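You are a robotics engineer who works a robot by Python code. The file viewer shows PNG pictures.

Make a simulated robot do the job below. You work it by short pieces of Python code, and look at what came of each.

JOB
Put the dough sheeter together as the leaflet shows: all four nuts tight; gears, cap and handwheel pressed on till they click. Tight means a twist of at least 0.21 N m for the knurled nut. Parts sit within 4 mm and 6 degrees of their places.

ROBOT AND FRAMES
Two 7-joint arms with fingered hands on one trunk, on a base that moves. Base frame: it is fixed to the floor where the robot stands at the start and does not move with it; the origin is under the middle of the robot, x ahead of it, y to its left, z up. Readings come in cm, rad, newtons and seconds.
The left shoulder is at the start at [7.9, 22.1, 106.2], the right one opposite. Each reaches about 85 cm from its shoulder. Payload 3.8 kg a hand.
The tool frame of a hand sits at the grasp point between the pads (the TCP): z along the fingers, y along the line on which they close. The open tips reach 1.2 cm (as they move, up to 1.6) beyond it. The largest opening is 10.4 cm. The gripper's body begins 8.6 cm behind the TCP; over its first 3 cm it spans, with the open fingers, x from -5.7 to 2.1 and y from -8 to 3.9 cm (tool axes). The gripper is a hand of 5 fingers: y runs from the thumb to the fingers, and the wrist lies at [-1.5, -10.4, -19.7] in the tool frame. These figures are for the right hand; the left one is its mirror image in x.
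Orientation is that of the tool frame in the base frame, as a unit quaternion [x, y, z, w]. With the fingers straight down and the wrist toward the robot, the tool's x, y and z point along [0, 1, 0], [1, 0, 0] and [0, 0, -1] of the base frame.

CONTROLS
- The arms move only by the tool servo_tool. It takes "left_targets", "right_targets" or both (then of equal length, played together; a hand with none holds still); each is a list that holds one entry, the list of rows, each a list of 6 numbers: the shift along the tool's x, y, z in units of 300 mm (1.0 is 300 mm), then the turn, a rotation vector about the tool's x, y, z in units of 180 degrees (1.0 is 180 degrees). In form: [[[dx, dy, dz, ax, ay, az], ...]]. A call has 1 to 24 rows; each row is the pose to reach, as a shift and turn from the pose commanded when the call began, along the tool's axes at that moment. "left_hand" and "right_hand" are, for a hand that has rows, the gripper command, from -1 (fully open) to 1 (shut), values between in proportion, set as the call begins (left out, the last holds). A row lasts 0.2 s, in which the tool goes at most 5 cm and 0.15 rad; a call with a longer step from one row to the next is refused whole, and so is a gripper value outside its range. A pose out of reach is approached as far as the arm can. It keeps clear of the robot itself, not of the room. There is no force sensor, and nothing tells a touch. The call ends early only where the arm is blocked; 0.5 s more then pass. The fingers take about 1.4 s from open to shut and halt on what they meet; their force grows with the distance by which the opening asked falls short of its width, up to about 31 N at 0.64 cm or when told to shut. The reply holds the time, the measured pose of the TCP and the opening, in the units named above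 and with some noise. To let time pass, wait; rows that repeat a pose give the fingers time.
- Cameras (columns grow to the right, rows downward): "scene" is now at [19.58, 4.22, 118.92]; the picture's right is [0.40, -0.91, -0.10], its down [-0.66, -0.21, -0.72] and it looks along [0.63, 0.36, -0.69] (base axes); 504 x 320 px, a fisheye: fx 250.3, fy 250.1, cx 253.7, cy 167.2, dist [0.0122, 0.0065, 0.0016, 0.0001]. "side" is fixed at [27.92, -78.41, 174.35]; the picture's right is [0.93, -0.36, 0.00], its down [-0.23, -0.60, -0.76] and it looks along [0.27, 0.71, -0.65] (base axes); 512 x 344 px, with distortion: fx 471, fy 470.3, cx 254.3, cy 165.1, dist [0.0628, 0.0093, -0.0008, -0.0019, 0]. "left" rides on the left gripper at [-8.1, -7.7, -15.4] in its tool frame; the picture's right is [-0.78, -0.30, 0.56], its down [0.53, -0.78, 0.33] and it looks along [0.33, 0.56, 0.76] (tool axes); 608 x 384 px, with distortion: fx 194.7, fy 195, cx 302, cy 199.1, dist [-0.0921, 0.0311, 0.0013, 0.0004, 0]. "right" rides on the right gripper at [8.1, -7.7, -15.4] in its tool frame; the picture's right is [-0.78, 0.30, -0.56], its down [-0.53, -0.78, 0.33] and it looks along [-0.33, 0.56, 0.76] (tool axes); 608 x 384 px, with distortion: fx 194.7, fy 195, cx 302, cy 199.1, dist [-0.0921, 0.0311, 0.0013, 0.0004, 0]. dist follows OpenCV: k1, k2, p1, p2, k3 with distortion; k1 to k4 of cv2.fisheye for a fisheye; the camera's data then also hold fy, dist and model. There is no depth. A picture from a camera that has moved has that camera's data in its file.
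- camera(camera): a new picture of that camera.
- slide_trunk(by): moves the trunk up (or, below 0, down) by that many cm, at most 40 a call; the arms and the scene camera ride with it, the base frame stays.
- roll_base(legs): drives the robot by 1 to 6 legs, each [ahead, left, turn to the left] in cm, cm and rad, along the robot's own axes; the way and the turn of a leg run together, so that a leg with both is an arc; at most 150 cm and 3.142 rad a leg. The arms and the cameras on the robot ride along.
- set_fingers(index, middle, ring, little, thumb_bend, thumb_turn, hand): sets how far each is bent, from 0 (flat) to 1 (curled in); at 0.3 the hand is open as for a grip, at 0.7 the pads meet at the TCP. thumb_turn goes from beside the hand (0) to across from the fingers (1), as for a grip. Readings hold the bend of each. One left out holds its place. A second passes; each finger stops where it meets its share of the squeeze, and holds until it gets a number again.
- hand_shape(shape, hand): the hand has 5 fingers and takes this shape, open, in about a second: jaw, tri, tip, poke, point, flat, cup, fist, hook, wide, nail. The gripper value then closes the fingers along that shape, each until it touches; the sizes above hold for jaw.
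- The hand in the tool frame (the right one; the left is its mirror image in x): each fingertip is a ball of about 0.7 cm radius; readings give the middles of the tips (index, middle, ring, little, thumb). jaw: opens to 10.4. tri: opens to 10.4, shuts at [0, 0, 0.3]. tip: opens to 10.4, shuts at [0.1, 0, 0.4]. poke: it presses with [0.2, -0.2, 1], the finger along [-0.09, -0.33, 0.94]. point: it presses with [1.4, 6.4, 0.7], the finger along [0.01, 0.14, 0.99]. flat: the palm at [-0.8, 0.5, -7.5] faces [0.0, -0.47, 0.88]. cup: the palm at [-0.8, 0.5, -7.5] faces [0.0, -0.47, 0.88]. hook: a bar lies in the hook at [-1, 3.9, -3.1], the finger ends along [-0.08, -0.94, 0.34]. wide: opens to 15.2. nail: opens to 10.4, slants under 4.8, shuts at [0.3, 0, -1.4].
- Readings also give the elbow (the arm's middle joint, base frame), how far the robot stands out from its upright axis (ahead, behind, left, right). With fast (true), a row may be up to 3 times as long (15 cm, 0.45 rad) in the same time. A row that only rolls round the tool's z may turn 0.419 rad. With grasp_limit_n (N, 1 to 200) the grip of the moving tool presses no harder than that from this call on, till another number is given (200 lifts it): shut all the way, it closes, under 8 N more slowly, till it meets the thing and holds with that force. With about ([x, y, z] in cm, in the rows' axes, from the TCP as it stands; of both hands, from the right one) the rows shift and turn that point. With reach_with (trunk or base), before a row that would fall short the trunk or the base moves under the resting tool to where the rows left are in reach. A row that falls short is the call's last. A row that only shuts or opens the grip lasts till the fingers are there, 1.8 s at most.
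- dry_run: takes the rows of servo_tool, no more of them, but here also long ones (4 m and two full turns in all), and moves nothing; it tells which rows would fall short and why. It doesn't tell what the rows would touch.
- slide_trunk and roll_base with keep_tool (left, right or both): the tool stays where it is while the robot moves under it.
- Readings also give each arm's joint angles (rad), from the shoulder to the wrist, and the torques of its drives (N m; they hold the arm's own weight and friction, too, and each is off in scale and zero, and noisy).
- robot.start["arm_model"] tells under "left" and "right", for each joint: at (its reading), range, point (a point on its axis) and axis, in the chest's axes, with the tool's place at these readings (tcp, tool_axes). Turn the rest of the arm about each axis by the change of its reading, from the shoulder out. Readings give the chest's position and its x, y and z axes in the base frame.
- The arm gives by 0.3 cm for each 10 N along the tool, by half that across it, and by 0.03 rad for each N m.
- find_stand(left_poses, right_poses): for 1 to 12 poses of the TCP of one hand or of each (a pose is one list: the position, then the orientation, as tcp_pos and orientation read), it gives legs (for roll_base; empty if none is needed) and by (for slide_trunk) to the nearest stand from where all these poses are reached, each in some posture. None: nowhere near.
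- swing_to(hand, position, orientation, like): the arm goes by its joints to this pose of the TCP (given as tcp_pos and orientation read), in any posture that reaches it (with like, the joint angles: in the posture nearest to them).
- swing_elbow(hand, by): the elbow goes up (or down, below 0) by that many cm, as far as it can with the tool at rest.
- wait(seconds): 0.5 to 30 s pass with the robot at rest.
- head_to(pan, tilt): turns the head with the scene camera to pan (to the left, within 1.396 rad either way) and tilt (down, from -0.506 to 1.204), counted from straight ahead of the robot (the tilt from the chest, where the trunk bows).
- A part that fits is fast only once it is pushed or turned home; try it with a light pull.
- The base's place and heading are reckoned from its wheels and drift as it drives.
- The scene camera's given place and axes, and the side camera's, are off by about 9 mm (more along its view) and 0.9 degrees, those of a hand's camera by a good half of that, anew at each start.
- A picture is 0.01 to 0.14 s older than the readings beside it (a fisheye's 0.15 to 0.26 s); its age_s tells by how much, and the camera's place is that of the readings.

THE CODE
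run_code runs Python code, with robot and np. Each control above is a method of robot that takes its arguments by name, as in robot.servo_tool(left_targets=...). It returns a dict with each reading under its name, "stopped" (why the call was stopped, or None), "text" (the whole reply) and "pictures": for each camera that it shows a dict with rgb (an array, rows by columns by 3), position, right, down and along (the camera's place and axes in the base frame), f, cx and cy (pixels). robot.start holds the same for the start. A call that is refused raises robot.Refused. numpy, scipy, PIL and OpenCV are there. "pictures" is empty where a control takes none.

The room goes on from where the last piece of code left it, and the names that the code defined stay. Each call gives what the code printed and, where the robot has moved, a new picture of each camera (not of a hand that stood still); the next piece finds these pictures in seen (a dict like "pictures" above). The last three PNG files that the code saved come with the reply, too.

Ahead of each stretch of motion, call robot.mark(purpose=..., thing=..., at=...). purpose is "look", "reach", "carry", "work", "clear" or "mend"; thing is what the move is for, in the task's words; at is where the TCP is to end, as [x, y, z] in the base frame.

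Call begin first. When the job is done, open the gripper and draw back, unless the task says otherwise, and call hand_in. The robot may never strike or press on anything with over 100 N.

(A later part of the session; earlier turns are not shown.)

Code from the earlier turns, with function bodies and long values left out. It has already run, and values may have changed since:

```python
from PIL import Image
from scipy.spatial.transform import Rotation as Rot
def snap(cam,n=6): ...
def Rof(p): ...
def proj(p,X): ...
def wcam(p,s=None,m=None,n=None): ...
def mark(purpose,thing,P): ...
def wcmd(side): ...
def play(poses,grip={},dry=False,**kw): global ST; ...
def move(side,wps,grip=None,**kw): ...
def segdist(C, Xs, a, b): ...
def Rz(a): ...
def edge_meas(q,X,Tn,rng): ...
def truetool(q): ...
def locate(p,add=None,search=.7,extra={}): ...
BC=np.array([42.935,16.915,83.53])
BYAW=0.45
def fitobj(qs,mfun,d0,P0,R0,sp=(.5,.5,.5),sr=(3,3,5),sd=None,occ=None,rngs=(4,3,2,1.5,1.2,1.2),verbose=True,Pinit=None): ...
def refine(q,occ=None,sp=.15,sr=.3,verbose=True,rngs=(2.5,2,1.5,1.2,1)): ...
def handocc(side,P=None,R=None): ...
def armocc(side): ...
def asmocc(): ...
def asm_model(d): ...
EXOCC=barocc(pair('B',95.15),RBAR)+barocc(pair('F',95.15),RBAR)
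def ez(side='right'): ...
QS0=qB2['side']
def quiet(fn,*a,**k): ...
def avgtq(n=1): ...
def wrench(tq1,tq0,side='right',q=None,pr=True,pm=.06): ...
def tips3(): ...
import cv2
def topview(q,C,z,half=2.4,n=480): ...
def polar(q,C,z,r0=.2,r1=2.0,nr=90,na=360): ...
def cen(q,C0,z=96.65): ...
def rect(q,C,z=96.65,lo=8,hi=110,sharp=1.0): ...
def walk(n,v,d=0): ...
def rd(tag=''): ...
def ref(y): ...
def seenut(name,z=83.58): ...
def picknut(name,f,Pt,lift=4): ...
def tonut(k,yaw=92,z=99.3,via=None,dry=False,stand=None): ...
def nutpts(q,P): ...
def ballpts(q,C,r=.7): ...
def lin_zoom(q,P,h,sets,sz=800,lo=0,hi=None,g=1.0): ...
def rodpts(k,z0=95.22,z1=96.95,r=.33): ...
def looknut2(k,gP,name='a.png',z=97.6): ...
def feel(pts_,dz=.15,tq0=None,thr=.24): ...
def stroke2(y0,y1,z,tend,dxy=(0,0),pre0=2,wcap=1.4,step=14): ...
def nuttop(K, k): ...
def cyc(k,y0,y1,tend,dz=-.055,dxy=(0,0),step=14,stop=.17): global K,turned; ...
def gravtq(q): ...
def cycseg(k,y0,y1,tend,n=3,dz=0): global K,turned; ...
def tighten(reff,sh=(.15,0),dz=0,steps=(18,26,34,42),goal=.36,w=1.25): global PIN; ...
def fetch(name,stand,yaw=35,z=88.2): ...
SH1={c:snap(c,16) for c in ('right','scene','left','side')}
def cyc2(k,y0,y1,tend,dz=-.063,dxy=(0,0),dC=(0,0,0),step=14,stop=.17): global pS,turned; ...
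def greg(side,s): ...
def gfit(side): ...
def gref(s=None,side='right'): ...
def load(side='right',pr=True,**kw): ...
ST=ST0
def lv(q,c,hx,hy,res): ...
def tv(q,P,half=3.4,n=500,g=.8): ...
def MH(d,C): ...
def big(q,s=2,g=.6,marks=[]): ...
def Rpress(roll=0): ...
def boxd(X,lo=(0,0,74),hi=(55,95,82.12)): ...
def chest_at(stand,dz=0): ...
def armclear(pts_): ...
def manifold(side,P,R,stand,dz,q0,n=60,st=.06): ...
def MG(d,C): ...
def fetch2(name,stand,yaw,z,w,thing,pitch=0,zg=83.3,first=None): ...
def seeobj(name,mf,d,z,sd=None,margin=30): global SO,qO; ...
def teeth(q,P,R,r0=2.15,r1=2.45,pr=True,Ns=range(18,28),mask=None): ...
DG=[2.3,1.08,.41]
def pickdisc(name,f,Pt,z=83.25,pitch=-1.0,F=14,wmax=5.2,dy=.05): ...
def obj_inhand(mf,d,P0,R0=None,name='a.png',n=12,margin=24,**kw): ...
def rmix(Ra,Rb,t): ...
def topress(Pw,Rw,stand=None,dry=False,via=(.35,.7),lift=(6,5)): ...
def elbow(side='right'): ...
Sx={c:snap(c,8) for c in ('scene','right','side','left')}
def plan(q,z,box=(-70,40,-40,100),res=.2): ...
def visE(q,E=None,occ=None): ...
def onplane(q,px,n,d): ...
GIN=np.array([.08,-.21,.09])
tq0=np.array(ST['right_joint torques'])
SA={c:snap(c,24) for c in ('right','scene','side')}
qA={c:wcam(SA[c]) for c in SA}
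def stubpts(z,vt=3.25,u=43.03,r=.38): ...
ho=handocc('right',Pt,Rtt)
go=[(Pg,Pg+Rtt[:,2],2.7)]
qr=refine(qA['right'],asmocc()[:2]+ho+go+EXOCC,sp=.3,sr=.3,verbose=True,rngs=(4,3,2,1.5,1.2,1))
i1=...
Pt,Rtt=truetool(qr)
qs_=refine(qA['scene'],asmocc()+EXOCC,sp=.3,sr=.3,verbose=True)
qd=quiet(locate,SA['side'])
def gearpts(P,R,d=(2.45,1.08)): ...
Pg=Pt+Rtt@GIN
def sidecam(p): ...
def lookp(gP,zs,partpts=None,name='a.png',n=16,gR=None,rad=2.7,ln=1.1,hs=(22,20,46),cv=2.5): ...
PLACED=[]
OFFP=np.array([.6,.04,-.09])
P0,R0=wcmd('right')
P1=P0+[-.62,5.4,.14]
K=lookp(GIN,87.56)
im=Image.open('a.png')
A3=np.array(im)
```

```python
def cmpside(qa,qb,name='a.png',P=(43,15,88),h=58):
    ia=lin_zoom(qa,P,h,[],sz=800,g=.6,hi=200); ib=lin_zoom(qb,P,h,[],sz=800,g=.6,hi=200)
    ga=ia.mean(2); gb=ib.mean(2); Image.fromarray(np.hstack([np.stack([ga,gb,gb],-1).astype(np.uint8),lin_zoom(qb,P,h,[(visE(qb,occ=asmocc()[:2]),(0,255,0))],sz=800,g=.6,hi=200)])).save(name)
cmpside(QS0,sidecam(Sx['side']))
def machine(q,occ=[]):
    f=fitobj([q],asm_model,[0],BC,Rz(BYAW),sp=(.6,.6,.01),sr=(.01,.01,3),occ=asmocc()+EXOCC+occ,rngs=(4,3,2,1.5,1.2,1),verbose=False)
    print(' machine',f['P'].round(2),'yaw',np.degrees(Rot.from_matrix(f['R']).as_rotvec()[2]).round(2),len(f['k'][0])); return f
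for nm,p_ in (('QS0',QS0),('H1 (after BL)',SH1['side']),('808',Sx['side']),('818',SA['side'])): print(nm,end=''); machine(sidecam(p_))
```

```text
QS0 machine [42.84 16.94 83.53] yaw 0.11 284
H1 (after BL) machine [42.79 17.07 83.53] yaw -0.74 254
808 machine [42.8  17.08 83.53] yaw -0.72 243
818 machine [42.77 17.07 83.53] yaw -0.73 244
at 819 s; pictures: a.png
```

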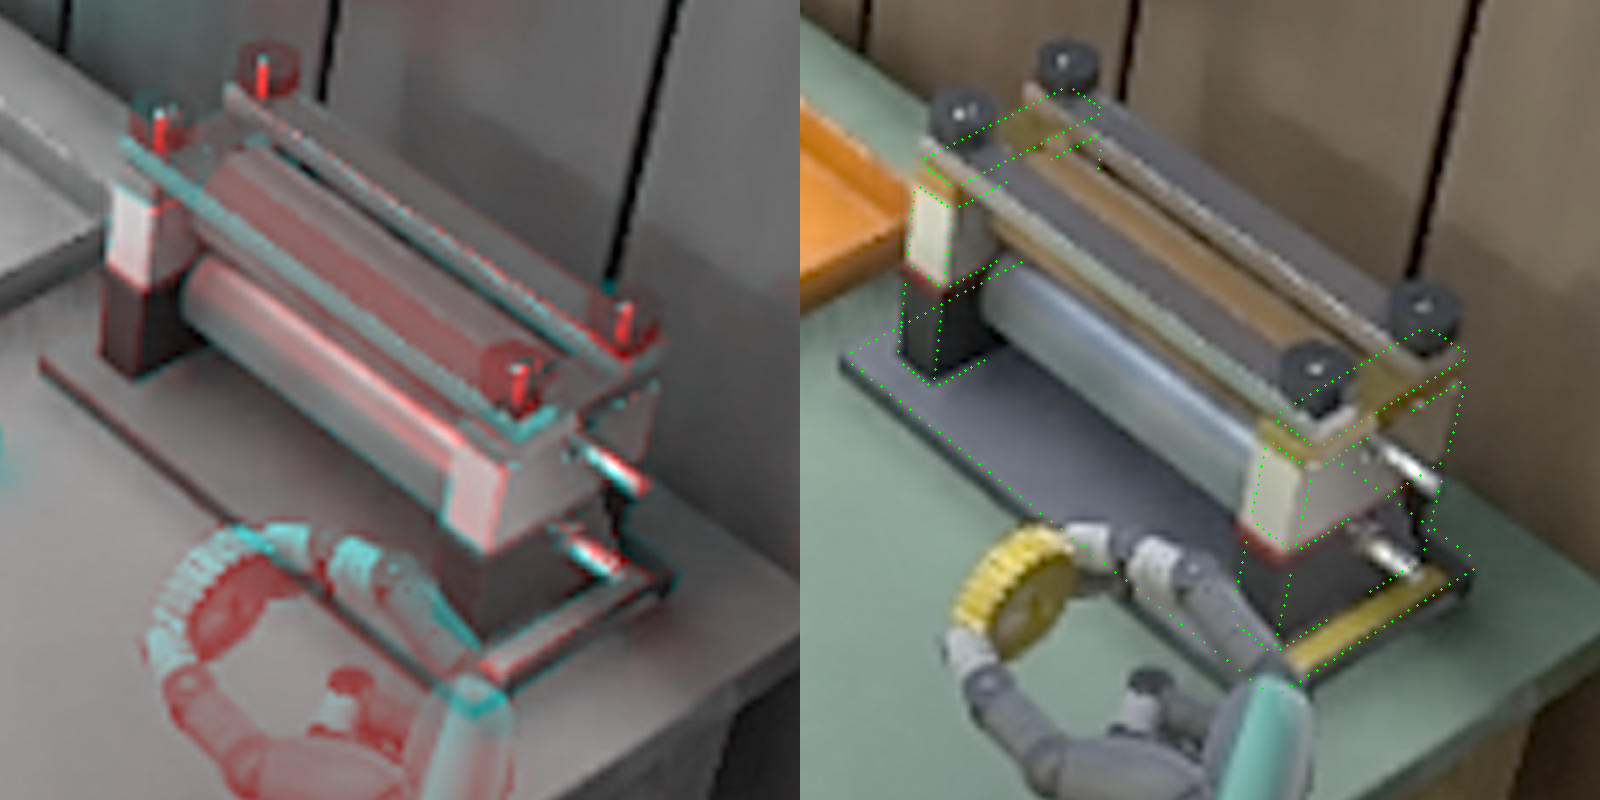

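```python
qrA=qr
def faceview(q,v=6.32,box=(37.5,48.5,83,96),res=.016):
    U,Z=np.meshgrid(np.arange(box[0],box[1],res),np.arange(box[3],box[2],-res)); X=np.c_[U.ravel(),np.full(U.size,v),Z.ravel()]
    px=proj(q,X); im=cv2.remap(q['f32'].astype(np.float32),px[:,0].reshape(U.shape).astype(np.float32),px[:,1].reshape(U.shape).astype(np.float32),cv2.INTER_CUBIC)
    im=(np.clip(im/200,0,1)**.6*255).astype(np.uint8).copy()
    for u in np.arange(38,49):
        for z in np.arange(83,97): cv2.circle(im,(int((u-box[0])/res),int((box[3]-z)/res)),2 if (u==43 or z==88) else 1,(0,255,255),-1)
    return im
# pose of a hand picture from the readings, with the correction found on picture A
qA0=qA['right']; DA=Rof(qrA)@Rof(qA0).T
def corrpose(p):
    q0=wcam(p); q2=dict(q0); q2['position']=qrA['position']+DA@(q0['position']-qA0['position']); q2['right'],q2['down'],q2['along']=(DA@Rof(q0)).T; return q2
qB=corrpose(K['S']['right']); Pt,Rtt=truetool(qB); print((Pt+Rtt@GIN).round(2),np.degrees(Rot.from_matrix(DA).as_rotvec()).round(2))
Image.fromarray(np.hstack([faceview(qrA),faceview(qB)])).save('a.png')
```

```text
[43.15  1.51 87.47] [-0.28  0.3   0.59]
at 819 s; pictures: a.png
```

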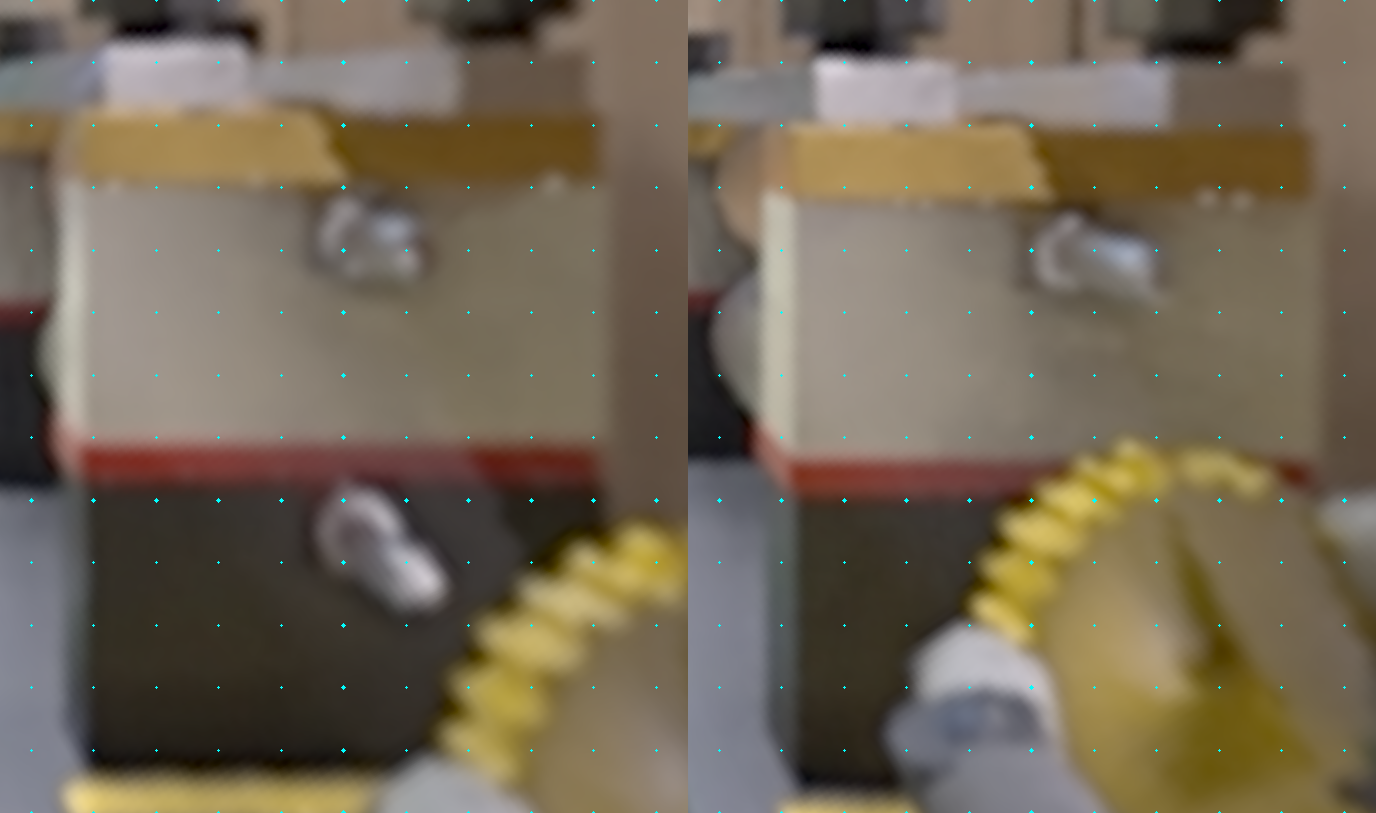

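```python
VF=6.32
def faceedges():
    E=[]
    for z in np.arange(84.5,94.1,.3): E.append([38.82,VF,z,0,0,1])
    for z in np.arange(89.2,94.1,.3): E.append([47.15,VF,z,0,0,1])
    for z in (94.15,93.05,88.92,88.3):
        for u in np.arange(39.2,46.9,.3):
            if abs(u-43.3)<1.4 and z in (93.05,88.3): continue
            E.append([u,VF,z,1,0,0])
    return np.array(E)
FE=faceedges(); tg,nn,ok,w_=edge_meas(qrA,FE[:,:3],FE[:,3:],1.8)
XA=np.array([onplane(qrA,t_,(0,1,0),VF) for t_ in tg]); dv=(XA-FE[:,:3]); grp=[tuple(x) for x in np.round(np.where(FE[:,5:6]>0,np.c_[FE[:,0],0*FE[:,0]],np.c_[0*FE[:,0],FE[:,2]]),2)]
PtA,RtA=truetool(qrA); occA=handocc('right',PtA,RtA)+[(PtA,PtA+RtA[:,2]*1.2,2.9)]
for a_,b_,rad in occA: ok&=segdist(qrA['position'],FE[:,:3],np.array(a_,float),np.array(b_,float))>rad
for g_ in sorted(set(grp)):
    k=np.array([x==g_ for x in grp]); ax_=0 if g_[0] else 2; m=np.median(dv[k&ok,ax_]); print(g_,(k&ok).sum(),round(m,3),round(np.std(dv[k&ok,ax_]),3)); FE[k,ax_]+=m
def facefit(p,occ_extra=[],gP=None,rad=2.9,ln=1.2,init=(0,0,0),sv=.08,pr=True):
    q0=corrpose(p); q0['position']=q0['position']+np.array(init,float); x=np.zeros(6); sig=np.r_[.5,sv,.5,np.radians([.15,.2,.15])]
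    def cam(x):
        D=Rot.from_rotvec(x[3:]).as_matrix(); q2=dict(q0); q2['position']=q0['position']+x[:3]; q2['right'],q2['down'],q2['along']=(D@Rof(q0)).T; return q2
    for rng in (4,3,2,1.5,1.2):
        qc=cam(x); Pt,Rt_=truetool(qc); Pg=Pt+Rt_@(GIN if gP is None else gP)
        tg,nn,ok,w=edge_meas(qc,FE[:,:3],FE[:,3:],rng)
        for a_,b_,r_ in handocc('right',Pt,Rt_)+[(Pg,Pg+Rt_[:,2]*ln,rad)]+PLACED+occ_extra: ok&=segdist(qc['position'],FE[:,:3],np.array(a_,float),np.array(b_,float))>r_
        k=np.where(ok)[0]; res=lambda x: ((proj(cam(x),FE[k,:3])-tg[k])*nn[k]).sum(1)*np.sqrt(w[k])/.6
        for it in range(3):
            r=res(x); J=np.stack([(res(x+1e-4*e)-r)/1e-4 for e in np.eye(6)],1); ww=1/(1+(r/(rng*.5))**2)
            x=x-np.linalg.solve(J.T@(J*ww[:,None])+np.diag(1/sig**2),J.T@(ww*r)+x/sig**2)
    qc=cam(x)
    if pr: print(' face n',len(k),'vert',int((FE[k,5]>0).sum()),'med %.2f px'%(np.median(np.abs(r))*.6),'shift',(x[:3]+init).round(2),np.degrees(x[3:]).round(2))
    return qc
qB=facefit(K['S']['right']); Pt,Rtt=truetool(qB); print((Pt+Rtt@GIN).round(2),(Pt-wcmd('right')[0]).round(2),np.degrees(Rot.from_matrix(Rtt@wcmd('right')[1].T).as_rotvec()).round(2))
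Image.fromarray(np.hstack([faceview(qrA),faceview(qB)])).save('a.png')
g_=obj_inhand(MG,DG,GIN,name='b.png',n=20)
```

```text
(np.float64(0.0), np.float64(88.3)) 17 0.091 0.022
(np.float64(0.0), np.float64(88.92)) 26 0.016 0.014
(np.float64(0.0), np.float64(93.05)) 16 0.012 0.079
(np.float64(0.0), np.float64(94.15)) 26 0.047 0.074
(np.float64(38.82), np.float64(0.0)) 25 0.003 0.017
(np.float64(47.15), np.float64(0.0)) 17 0.06 0.052
 face n 93 vert 31 med 0.21 px shift [0.15 0.1  0.18] [0.05 0.01 0.04]
[43.29  1.63 87.66] [ 0.86  0.14 -0.04] [-0.12  0.01  0.54]
fit n [39] med 0.29 px dP [ 0.03 -0.05 -0.01] dR [ 1.1 -4.1 -0. ] sd [0.04 0.05 0.09] [1.4 1.1 0. ] d 
 in tool [ 0.11 -0.16  0.1 ] axis [-4.   1.1]
at 819 s; pictures: a.png, b.png
```

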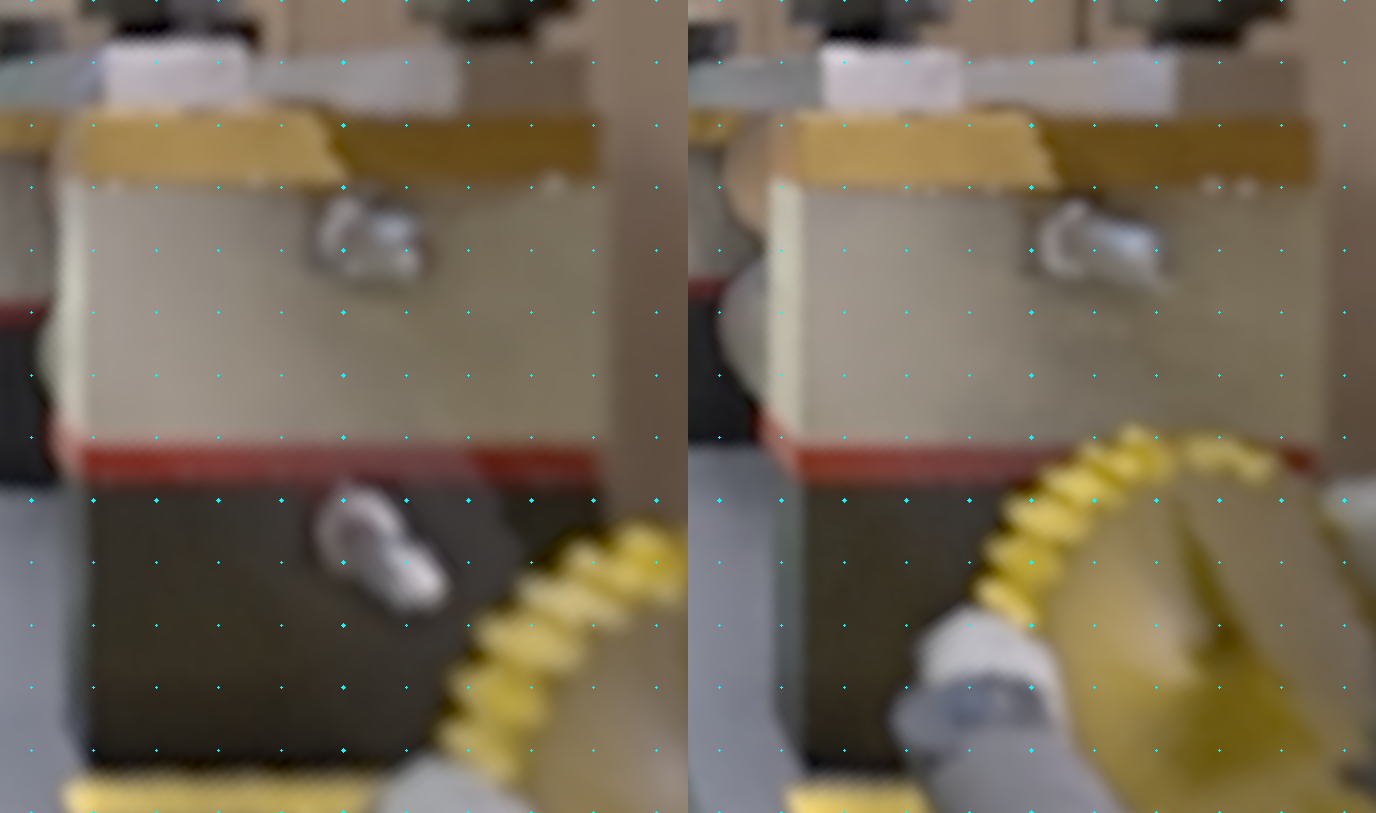

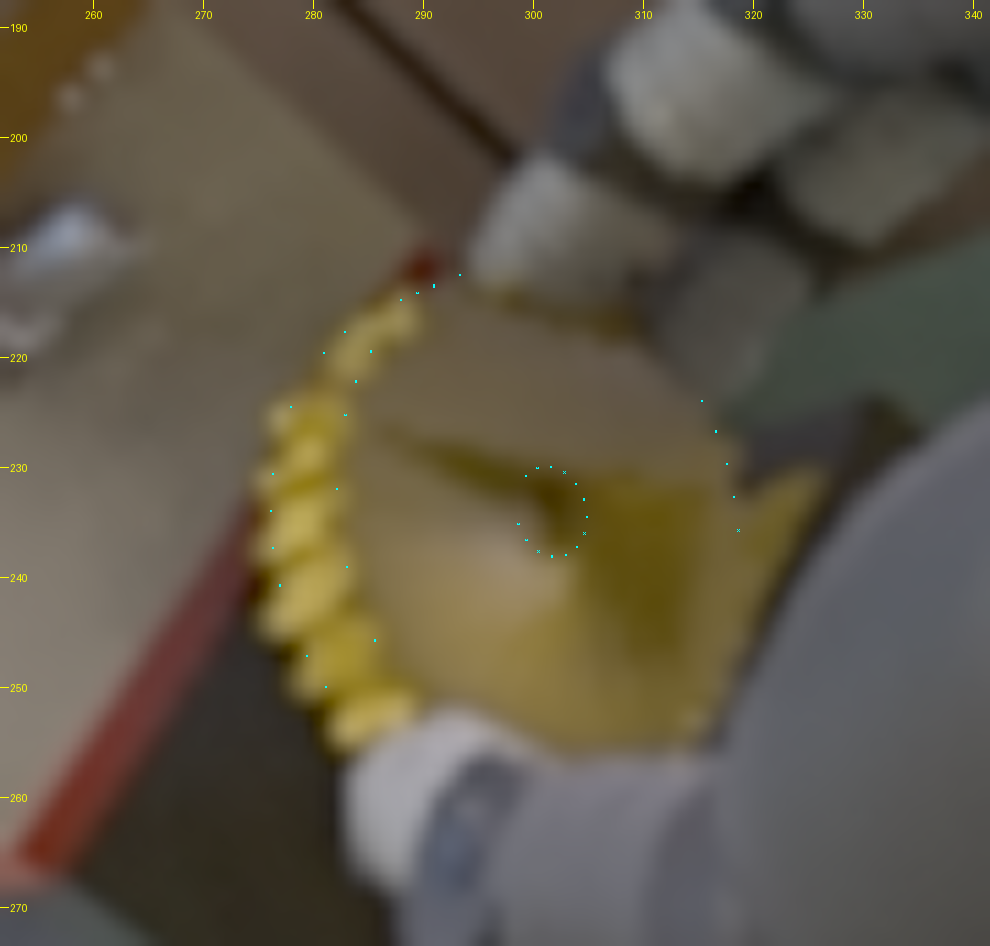

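```python
FE=np.vstack([FE,[[38.82,8.45,z,0,0,1] for z in np.arange(89.2,92.9,.3)]])
_facefit=facefit
def facefit2(p,inits=((0,0,0),),**kw):
    best=None
    for du in (-.6,-.3,0,.3,.6):
        for dz in (-.3,0,.3):
            qc=_facefit(p,init=(du,0,dz),pr=False,**kw); tg,nn,ok,w=edge_meas(qc,FE[:,:3],FE[:,3:],1.2)
            sc=(ok*w*(np.linalg.norm(tg-proj(qc,FE[:,:3]),axis=1)<.5)).sum()
            if best is None or sc>best[0]: best=(sc,qc,(du,dz))
    print(' face score %.0f'%best[0],'shift',(best[1]['position']-corrpose(p)['position']).round(2)); return best[1]
qB=facefit2(K['S']['right']); Pt,Rtt=truetool(qB); GIN=np.array([.1,-.18,.09]); print((Pt+Rtt@GIN).round(2),(Pt-wcmd('right')[0]).round(2),np.degrees(Rot.from_matrix(Rtt@wcmd('right')[1].T).as_rotvec()).round(2))
Image.fromarray(np.hstack([faceview(qrA),faceview(qB)])).save('a.png')
```

```text
face score 107 shift [-0.33  0.08  0.19]
[42.85  1.6  87.69] [ 0.39  0.11 -0.04] [-0.12  0.03  0.51]
at 819 s; pictures: a.png
```

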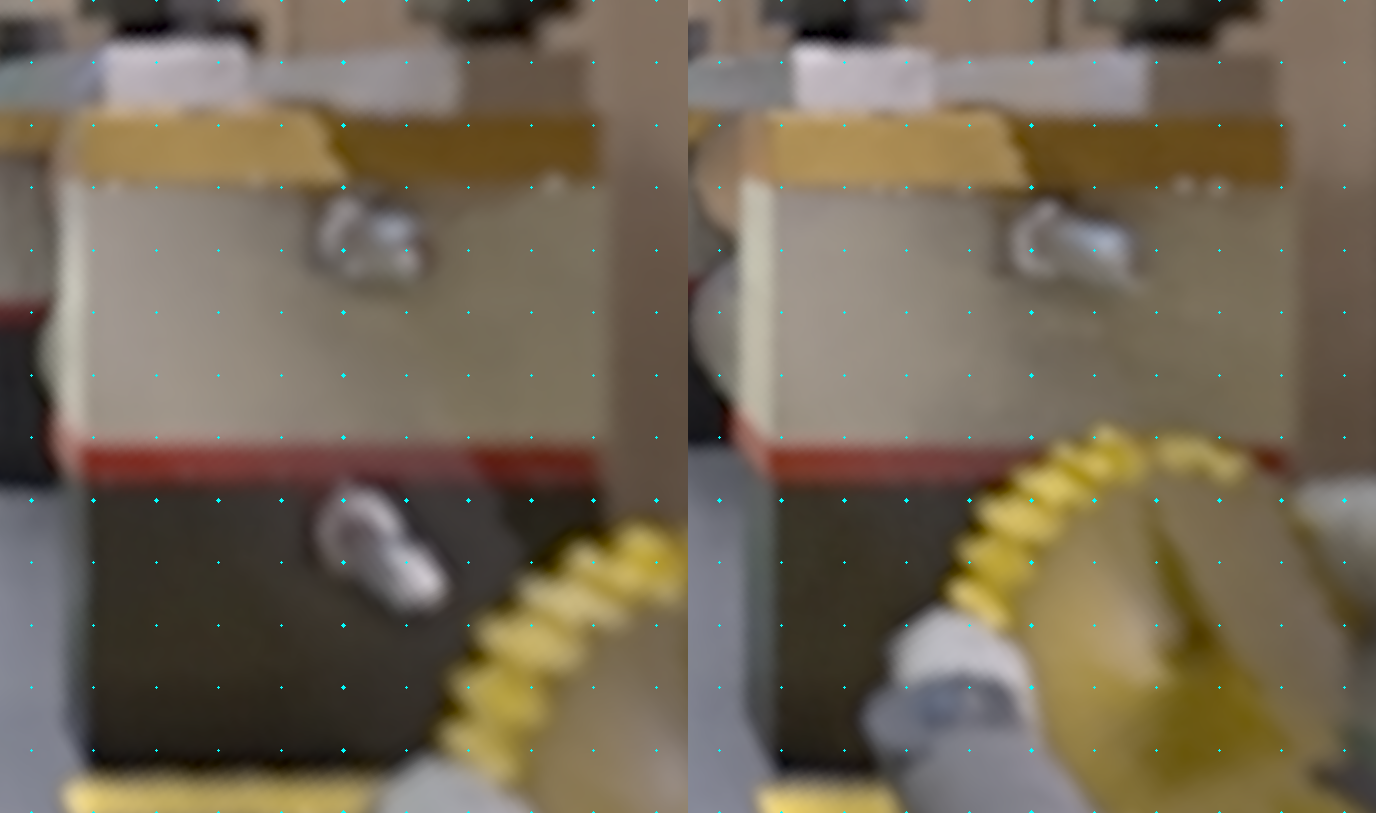

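```python
def lookf(gP,zs,partpts=None,name='a.png',n=16,gR=None,rad=2.9,ln=1.2,hs=(20,44),cv=3.5,draw=True):
    S={c:snap(c,n) for c in ('right','scene','side')}; qr=facefit2(S['right'],gP=gP,rad=rad,ln=ln); Pc,Rc=wcmd('right')
    Pt,Rtt=truetool(qr); Pg=Pt+Rtt@gP; Rg=Rtt if gR is None else Rtt@gR; ho=handocc('right',Pt,Rtt); go=[(Pg,Pg+Rtt[:,2]*ln,rad)]
    qs=refine(wcam(S['scene']),asmocc()+EXOCC+ho+go+PLACED,sp=.3,sr=.3,verbose=False); qd=refine(sidecam(S['side']),asmocc()+EXOCC+ho+go+PLACED+armocc('right'),sp=.4,sr=1.,verbose=False,rngs=(4,3,2,1.5,1.2,1))
    print(' true-cmd',(Pt-Pc).round(2),np.degrees(Rot.from_matrix(Rtt@Rc.T).as_rotvec()).round(2),'part',Pg.round(2),'off',np.round([Pg[0]-43.05,Pg[2]-zs],2))
    if draw:
        pp=(partpts or gearpts)(Pg,Rg); sets=[(pp,(0,255,255)),(stubpts(87.58),(255,0,255)),(stubpts(92.34),(255,0,255))]
        ims=[lin_zoom(q_,[43,cv,zs+(.8 if zs<90 else -.8)],h,sets+([(FE[:,:3],(0,255,0))] if q_ is qr else []),sz=640,g=.6,hi=200) for q_,h in zip((qs,qd,qr),(hs[0],hs[0]-2,hs[1]))]
        Image.fromarray(np.hstack(ims)).save(name)
    return dict(S=S,qr=qr,qs=qs,qd=qd,Pt=Pt,Rt=Rtt,Pg=Pg)
P0,R0=wcmd('right'); R1=Rz(-.5)@R0
play({'right':[(P0+[.15,.1,-.07],rmix(R0,R1,.6)),(P0+[.22,.25,-.1],R1)]}); rd(); tq0=np.array(ST['right_joint torques'])
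K=lookf(GIN,87.59)
```

```text
right t 819.9 P [42.82  1.69 87.54] err [-0.05  0.04 -0.02] [ 0.1 -0.3  0.1] w 3.6 q [ 0.77  0.22 -0.05  1.09  1.88 -0.96 -0.14]
 819.9 y  -0 z87.56 e[-0.01 -0.05  0.04] w3.60 (0.97 2.43 0.39) (-0.81 2.52 0.39) (0.10 -2.76 0.25) [17.67, 2.08, 3.47, 5.94, 1.1, -0.15, -0.13]
 face score 100 shift [-0.24  0.01  0.08]
 true-cmd [ 0.4   0.04 -0.04] [-0.12 -0.01  0.58] part [43.07  1.78 87.59] off [ 0.02 -0.  ]
at 820 s; pictures: scene, side, a.png
```

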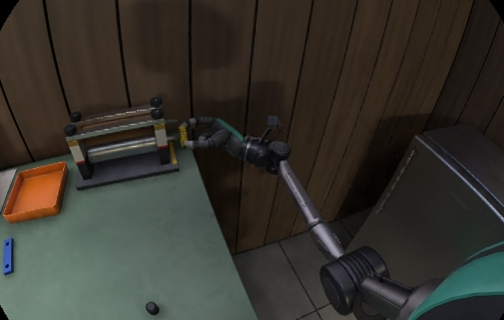

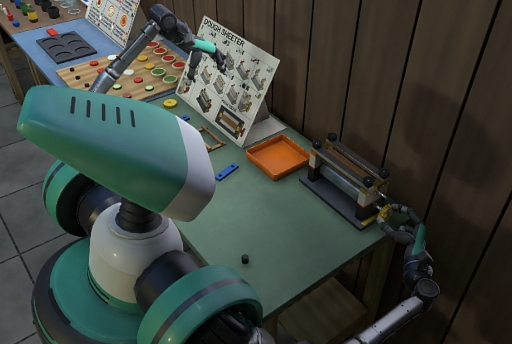

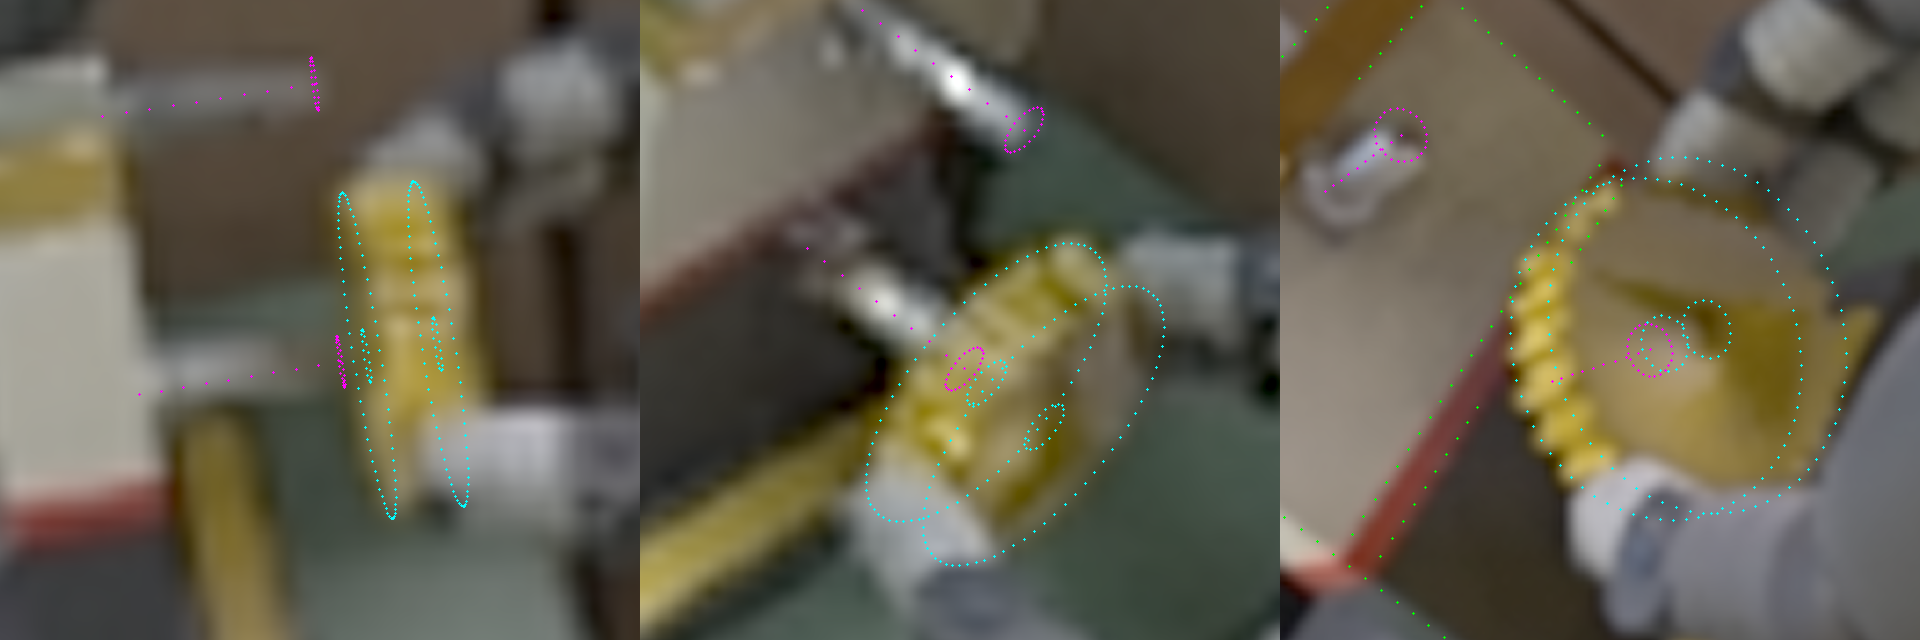

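```python
AXV=np.array([.008,1,0])
def adv(d,n=None,lat=(0,0),step=.3,**kw):
    P0,R0=wcmd('right'); n=n or max(2,int(np.ceil(abs(d)/step))); L=np.array([lat[0],0,lat[1]])
    quiet(play,{'right':[(P0+AXV*d*(i+1)/n+L*min(1,(i+1)/2),R0) for i in range(n)]},**kw); t_=rd(); x=wrench(t_,tq0,pr=False); R=wcmd('right')[1]
    print('   cmd',wcmd('right')[0].round(2),'err',ez().round(2),'F world',(R@x[:3]).round(1),'M',x[3:].round(2)); return R@x[:3]
F=adv(.85)
```

```text
821.5 y  -0 z87.56 e[ 0.13 -0.01  0.02] w3.60 (0.97 2.43 0.39) (-0.81 2.52 0.39) (0.04 -2.72 0.31) [17.72, 2.76, 4.05, 6.85, 1.35, -0.07, -0.01]
   cmd [42.88  2.5  87.56] err [-0.03  0.02  0.12] F world [-0.7 -1.4  1.3] M [-0.   -0.01  0.08]
at 822 s; pictures: scene, right, side
```

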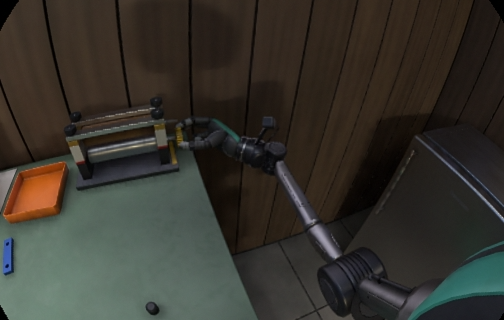

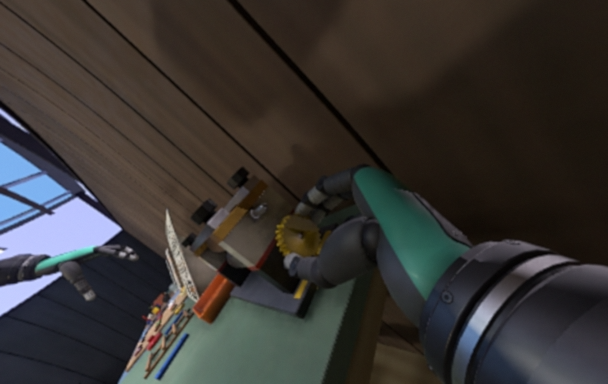

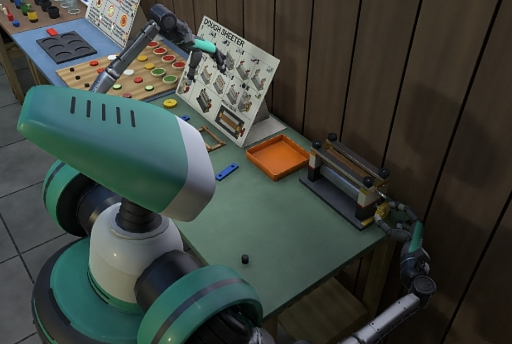

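```python
F=adv(.9); K=lookf(GIN,87.59,cv=4.5)
```

```text
822.5 y  -0 z87.56 e[ 0.04 -0.08 -0.04] w3.60 (0.97 2.43 0.39) (-0.81 2.52 0.39) (0.04 -2.72 0.31) [17.65, 1.84, 3.66, 6.24, 1.29, -0.07, -0.12]
   cmd [42.88  3.4  87.56] err [-0.09 -0.04  0.02] F world [ 0.2 -0.   0.6] M [-0.01  0.01 -0.02]
 face score 83 shift [-0.14  0.08  0.12]
 true-cmd [ 0.35  0.   -0.02] [-0.2  -0.01  0.63] part [43.04  3.49 87.61] off [-0.01  0.02]
at 822 s; pictures: scene, right, side, a.png
```

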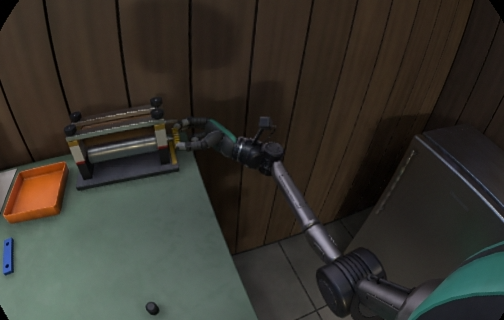

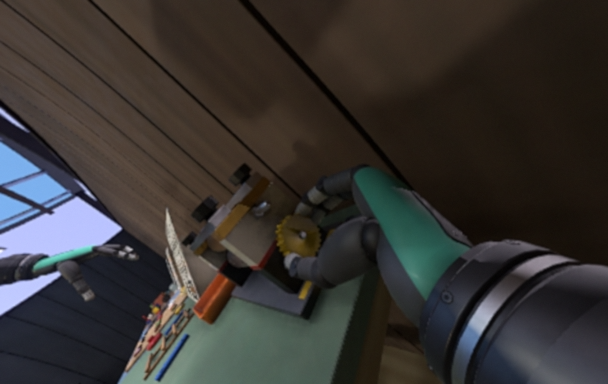

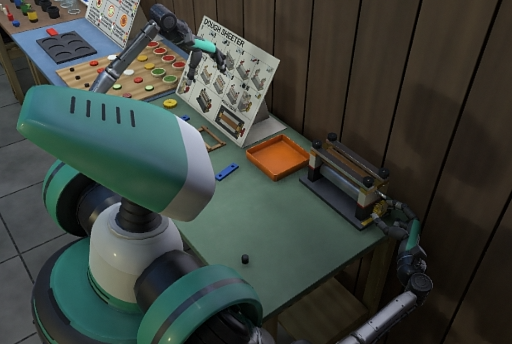

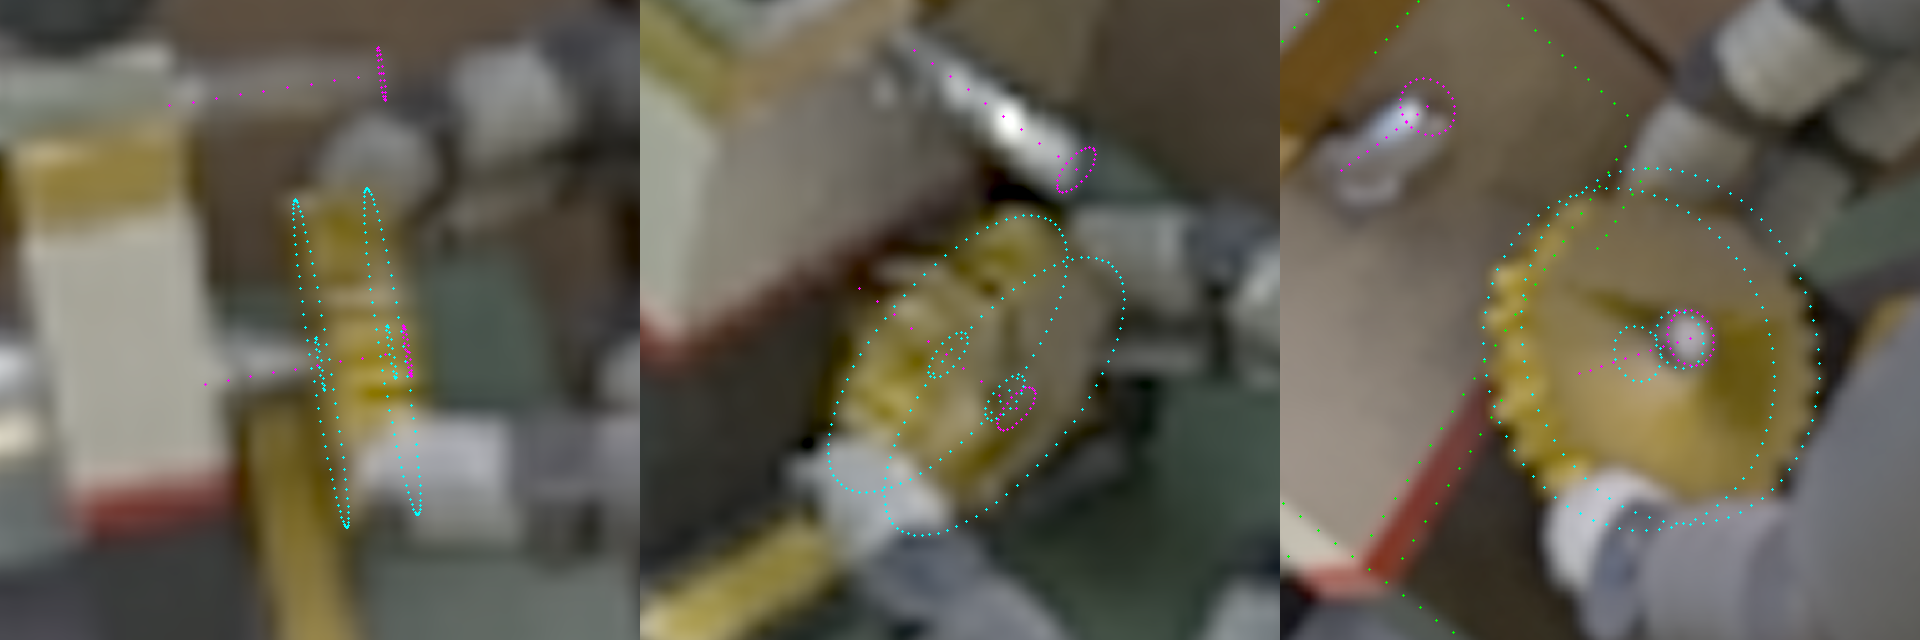

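```python
mark('work','first gear',[43,5.0,87.56])
F=adv(.8)
for i in range(3):
    if F[1]>5: break
    F=adv(.25)
K=lookf(GIN,87.59,cv=5)
```

```text
823.3 y  -0 z87.56 e[-0.06  0.03 -0.12] w3.60 (0.97 2.43 0.39) (-0.81 2.52 0.39) (0.04 -2.93 0.31) [18.67, 1.52, 3.69, 6.84, 1.26, 0.12, -0.04]
   cmd [42.89  4.2  87.56] err [ 0.04 -0.12 -0.06] F world [1.8 1.1 1.5] M [-0.   -0.01  0.05]
 824.0 y  -0 z87.56 e[ 0.12  0.16 -0.03] w3.60 (0.97 2.43 0.39) (-0.81 2.52 0.39) (0.04 -2.93 0.31) [18.4, 1.02, 3.6, 7.35, 1.38, 0.01, 0.02]
   cmd [42.89  4.45 87.56] err [ 0.14 -0.03  0.14] F world [1.2 1.6 2.1] M [-0.01 -0.    0.1 ]
 824.9 y  -0 z87.56 e[-0.02  0.09 -0.1 ] w3.60 (0.97 2.43 0.39) (-0.81 2.52 0.39) (0.04 -2.93 0.31) [17.26, 1.02, 3.52, 6.55, 1.0, -0.08, -0.11]
   cmd [42.9   4.7  87.56] err [ 0.09 -0.1  -0.01] F world [0.9 1.5 0.2] M [-0.01 -0.    0.03]
 825.5 y  -0 z87.56 e[-0.04  0.09 -0.27] w3.61 (0.97 2.43 0.39) (-0.81 2.52 0.39) (0.06 -2.90 0.29) [17.88, 0.17, 2.84, 6.41, 1.05, -0.33, -0.14]
   cmd [42.9   4.95 87.56] err [ 0.1  -0.27 -0.03] F world [0.7 3.1 0.4] M [-0.  0. -0.]
 face score 72 shift [-0.06  0.05  0.25]
 true-cmd [ 0.44 -0.28  0.03] [-0.09  0.06  0.53] part [43.15  4.76 87.66] off [0.1  0.07]
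at 825 s; pictures: scene, right, side, a.png
```

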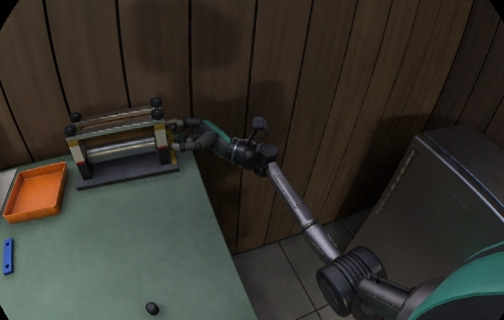

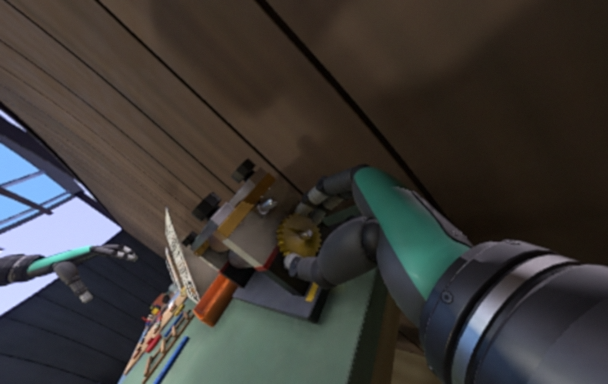

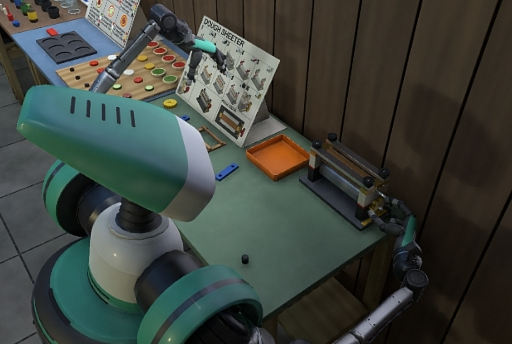

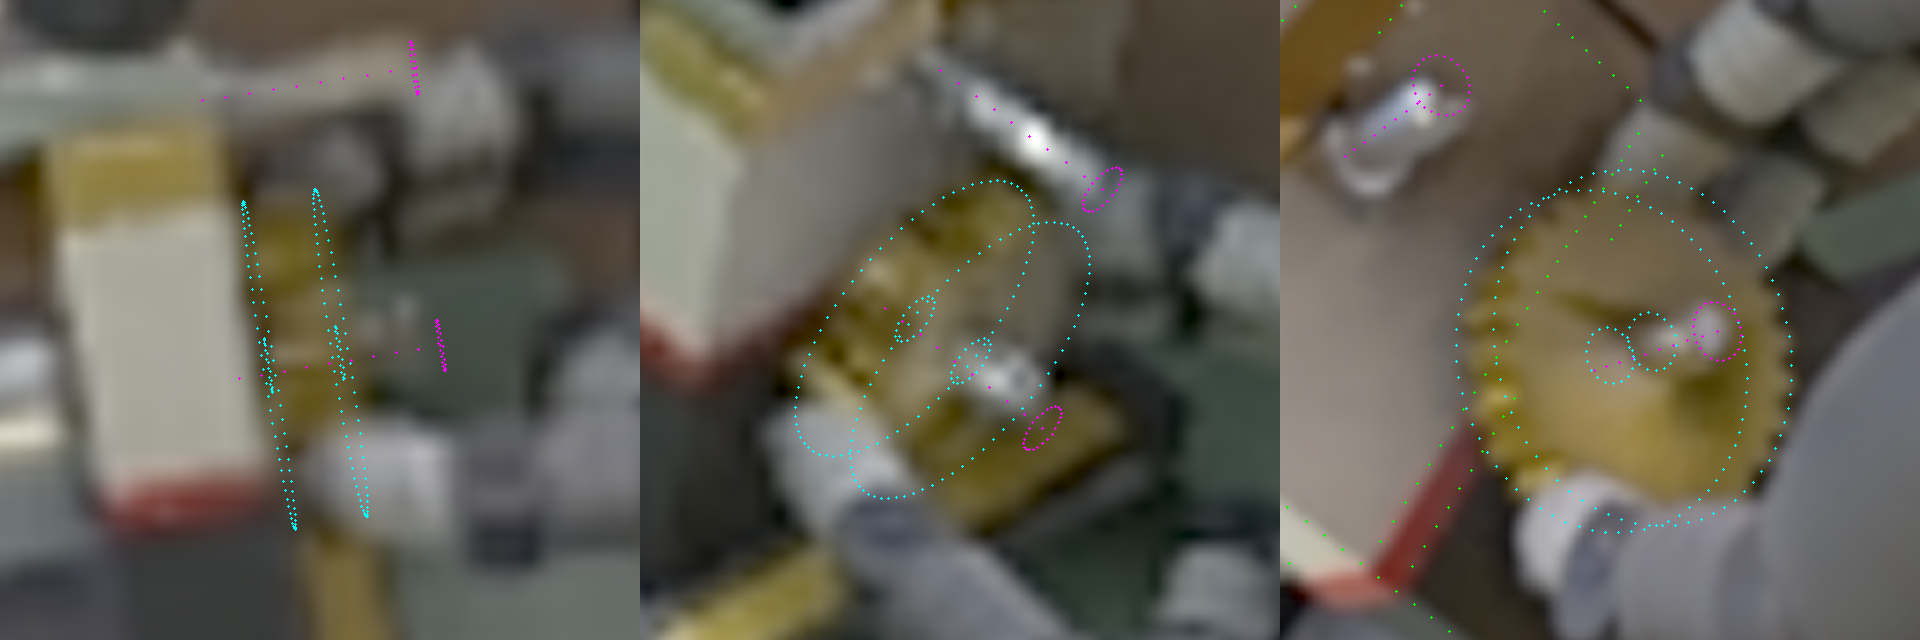

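```python
def mpos():
    f_=quiet(machine,sidecam(snap('side',8)),handocc('right')+armocc('right')+PLACED); print('   machine',f_['P'][:2].round(2),np.degrees(Rot.from_matrix(f_['R']).as_rotvec()[2]).round(2)); return f_
mpos()
for i in range(3):
    F=adv(.2); mpos()
    if F[1]>12: break
K=lookf(GIN,87.59,cv=5)
```

```text
machine [42.75 17.05] -0.76
 826.1 y  -0 z87.56 e[ 0.03  0.01 -0.38] w3.57 (0.97 2.43 0.39) (-0.93 2.33 0.41) (0.06 -2.90 0.29) [18.24, -0.05, 1.98, 7.6, 1.16, -0.61, -0.04]
   cmd [42.9   5.15 87.56] err [ 0.   -0.38  0.03] F world [-0.3  4.4  1.6] M [-0.   -0.01  0.09]
   machine [42.76 17.05] -0.76
 826.6 y  -0 z87.56 e[ 0.03  0.06 -0.54] w3.58 (0.97 2.43 0.39) (-0.93 2.33 0.41) (0.06 -2.90 0.29) [18.82, -1.76, 1.3, 7.29, 1.11, -0.66, -0.12]
   cmd [42.9   5.35 87.56] err [ 0.05 -0.54  0.04] F world [1.2 7.3 1.4] M [ 0.   -0.    0.02]
   machine [42.77 17.06] -0.74
 827.2 y  -0 z87.56 e[ 0.05  0.22 -0.59] w3.58 (0.92 2.29 0.43) (-0.93 2.33 0.41) (0.06 -2.90 0.29) [19.28, -3.99, -0.29, 7.7, 0.96, -0.85, -0.17]
   cmd [42.9   5.55 87.56] err [ 0.21 -0.59  0.09] F world [ 2.8 12.1  1.5] M [ 0. -0. -0.]
   machine [42.76 17.06] -0.75
 face score 78 shift [-0.08  0.05  0.12]
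 true-cmd [ 0.49 -0.6  -0.01] [-0.04  0.03  0.27] part [43.2   5.04 87.61] off [0.15 0.02]
at 827 s; pictures: scene, side, a.png
```

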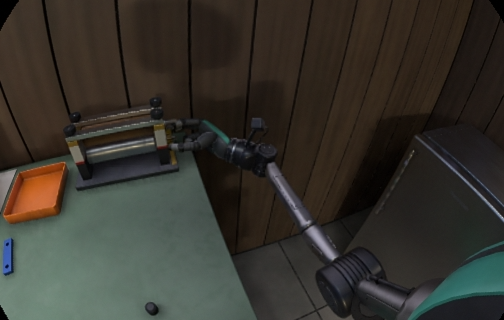

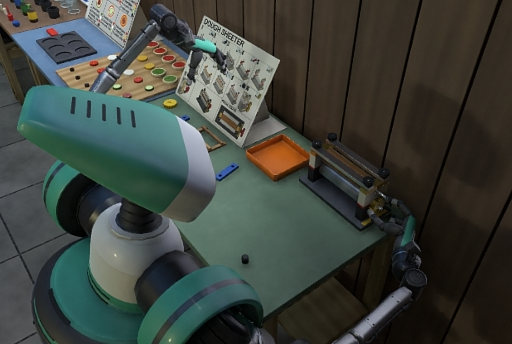

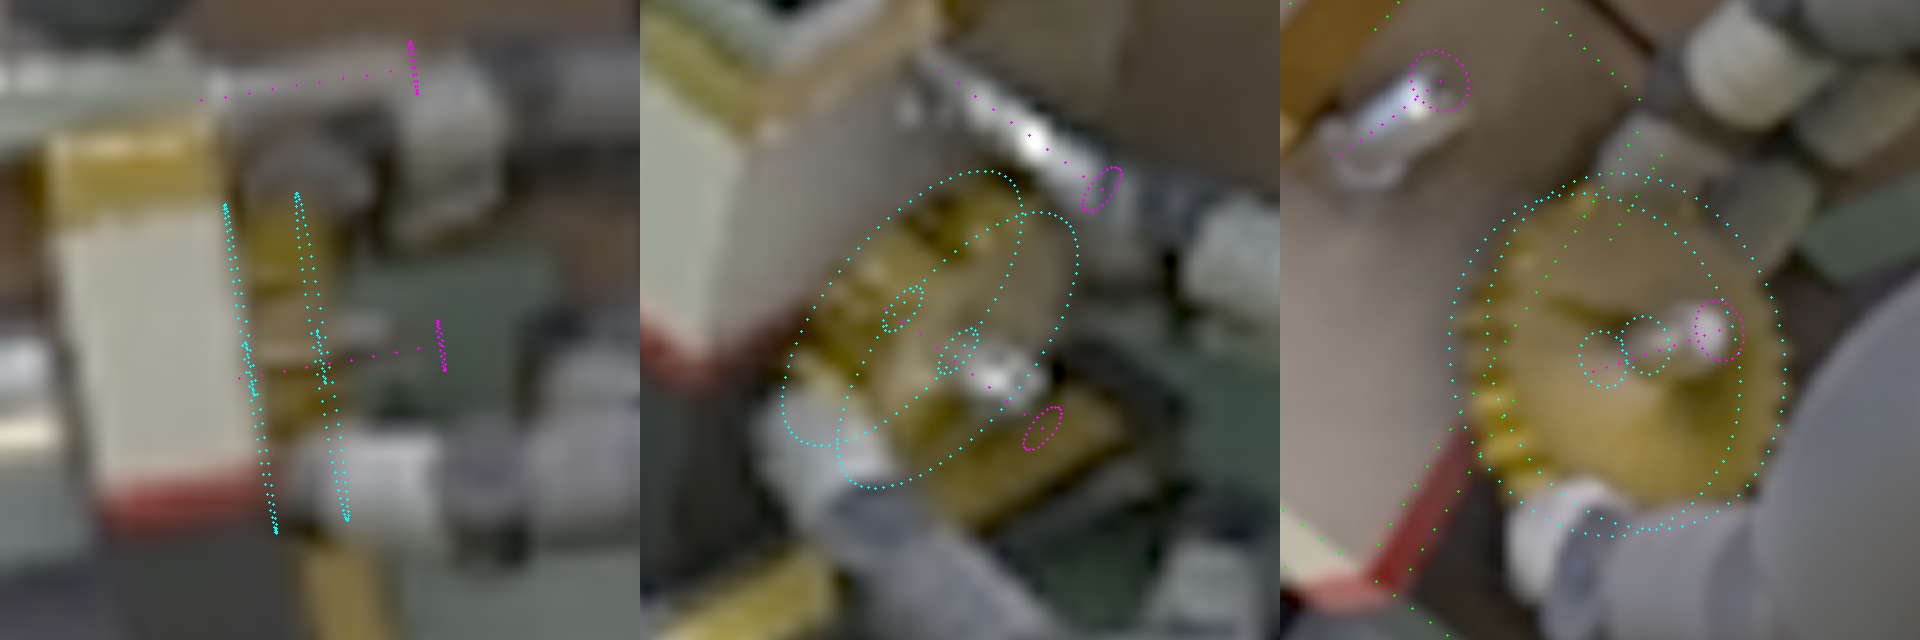

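```python
F=adv(.2); mpos()
P_press=wcmd('right')[0].copy()
F=adv(-1.25,step=.4); K=lookf(GIN,87.59,cv=5)
```

```text
827.7 y  -0 z87.56 e[ 0.05  0.22 -0.76] w3.59 (0.92 2.29 0.43) (-0.93 2.33 0.41) (0.06 -2.90 0.29) [19.21, -4.87, -1.39, 7.77, 0.87, -1.06, -0.18]
   cmd [42.9   5.75 87.56] err [ 0.21 -0.76  0.09] F world [ 2.9 14.4  1.2] M [ 0.   -0.    0.02]
   machine [42.76 17.05] -0.76
 829.0 y  -0 z87.56 e[0.07 0.03 0.07] w3.61 (0.92 2.29 0.43) (-0.76 2.41 0.36) (-0.03 -2.89 0.34) [17.97, 2.88, 4.69, 6.78, 1.38, -0.05, -0.04]
   cmd [42.89  4.5  87.56] err [0.02 0.07 0.07] F world [-0.9 -2.3  1.5] M [-0.   -0.01  0.03]
 face score 69 shift [-0.24  0.05  0.07]
 true-cmd [0.41 0.16 0.01] [-0.13  0.04  0.42] part [43.11  4.75 87.64] off [0.06 0.05]
at 829 s; pictures: scene, side, a.png
```

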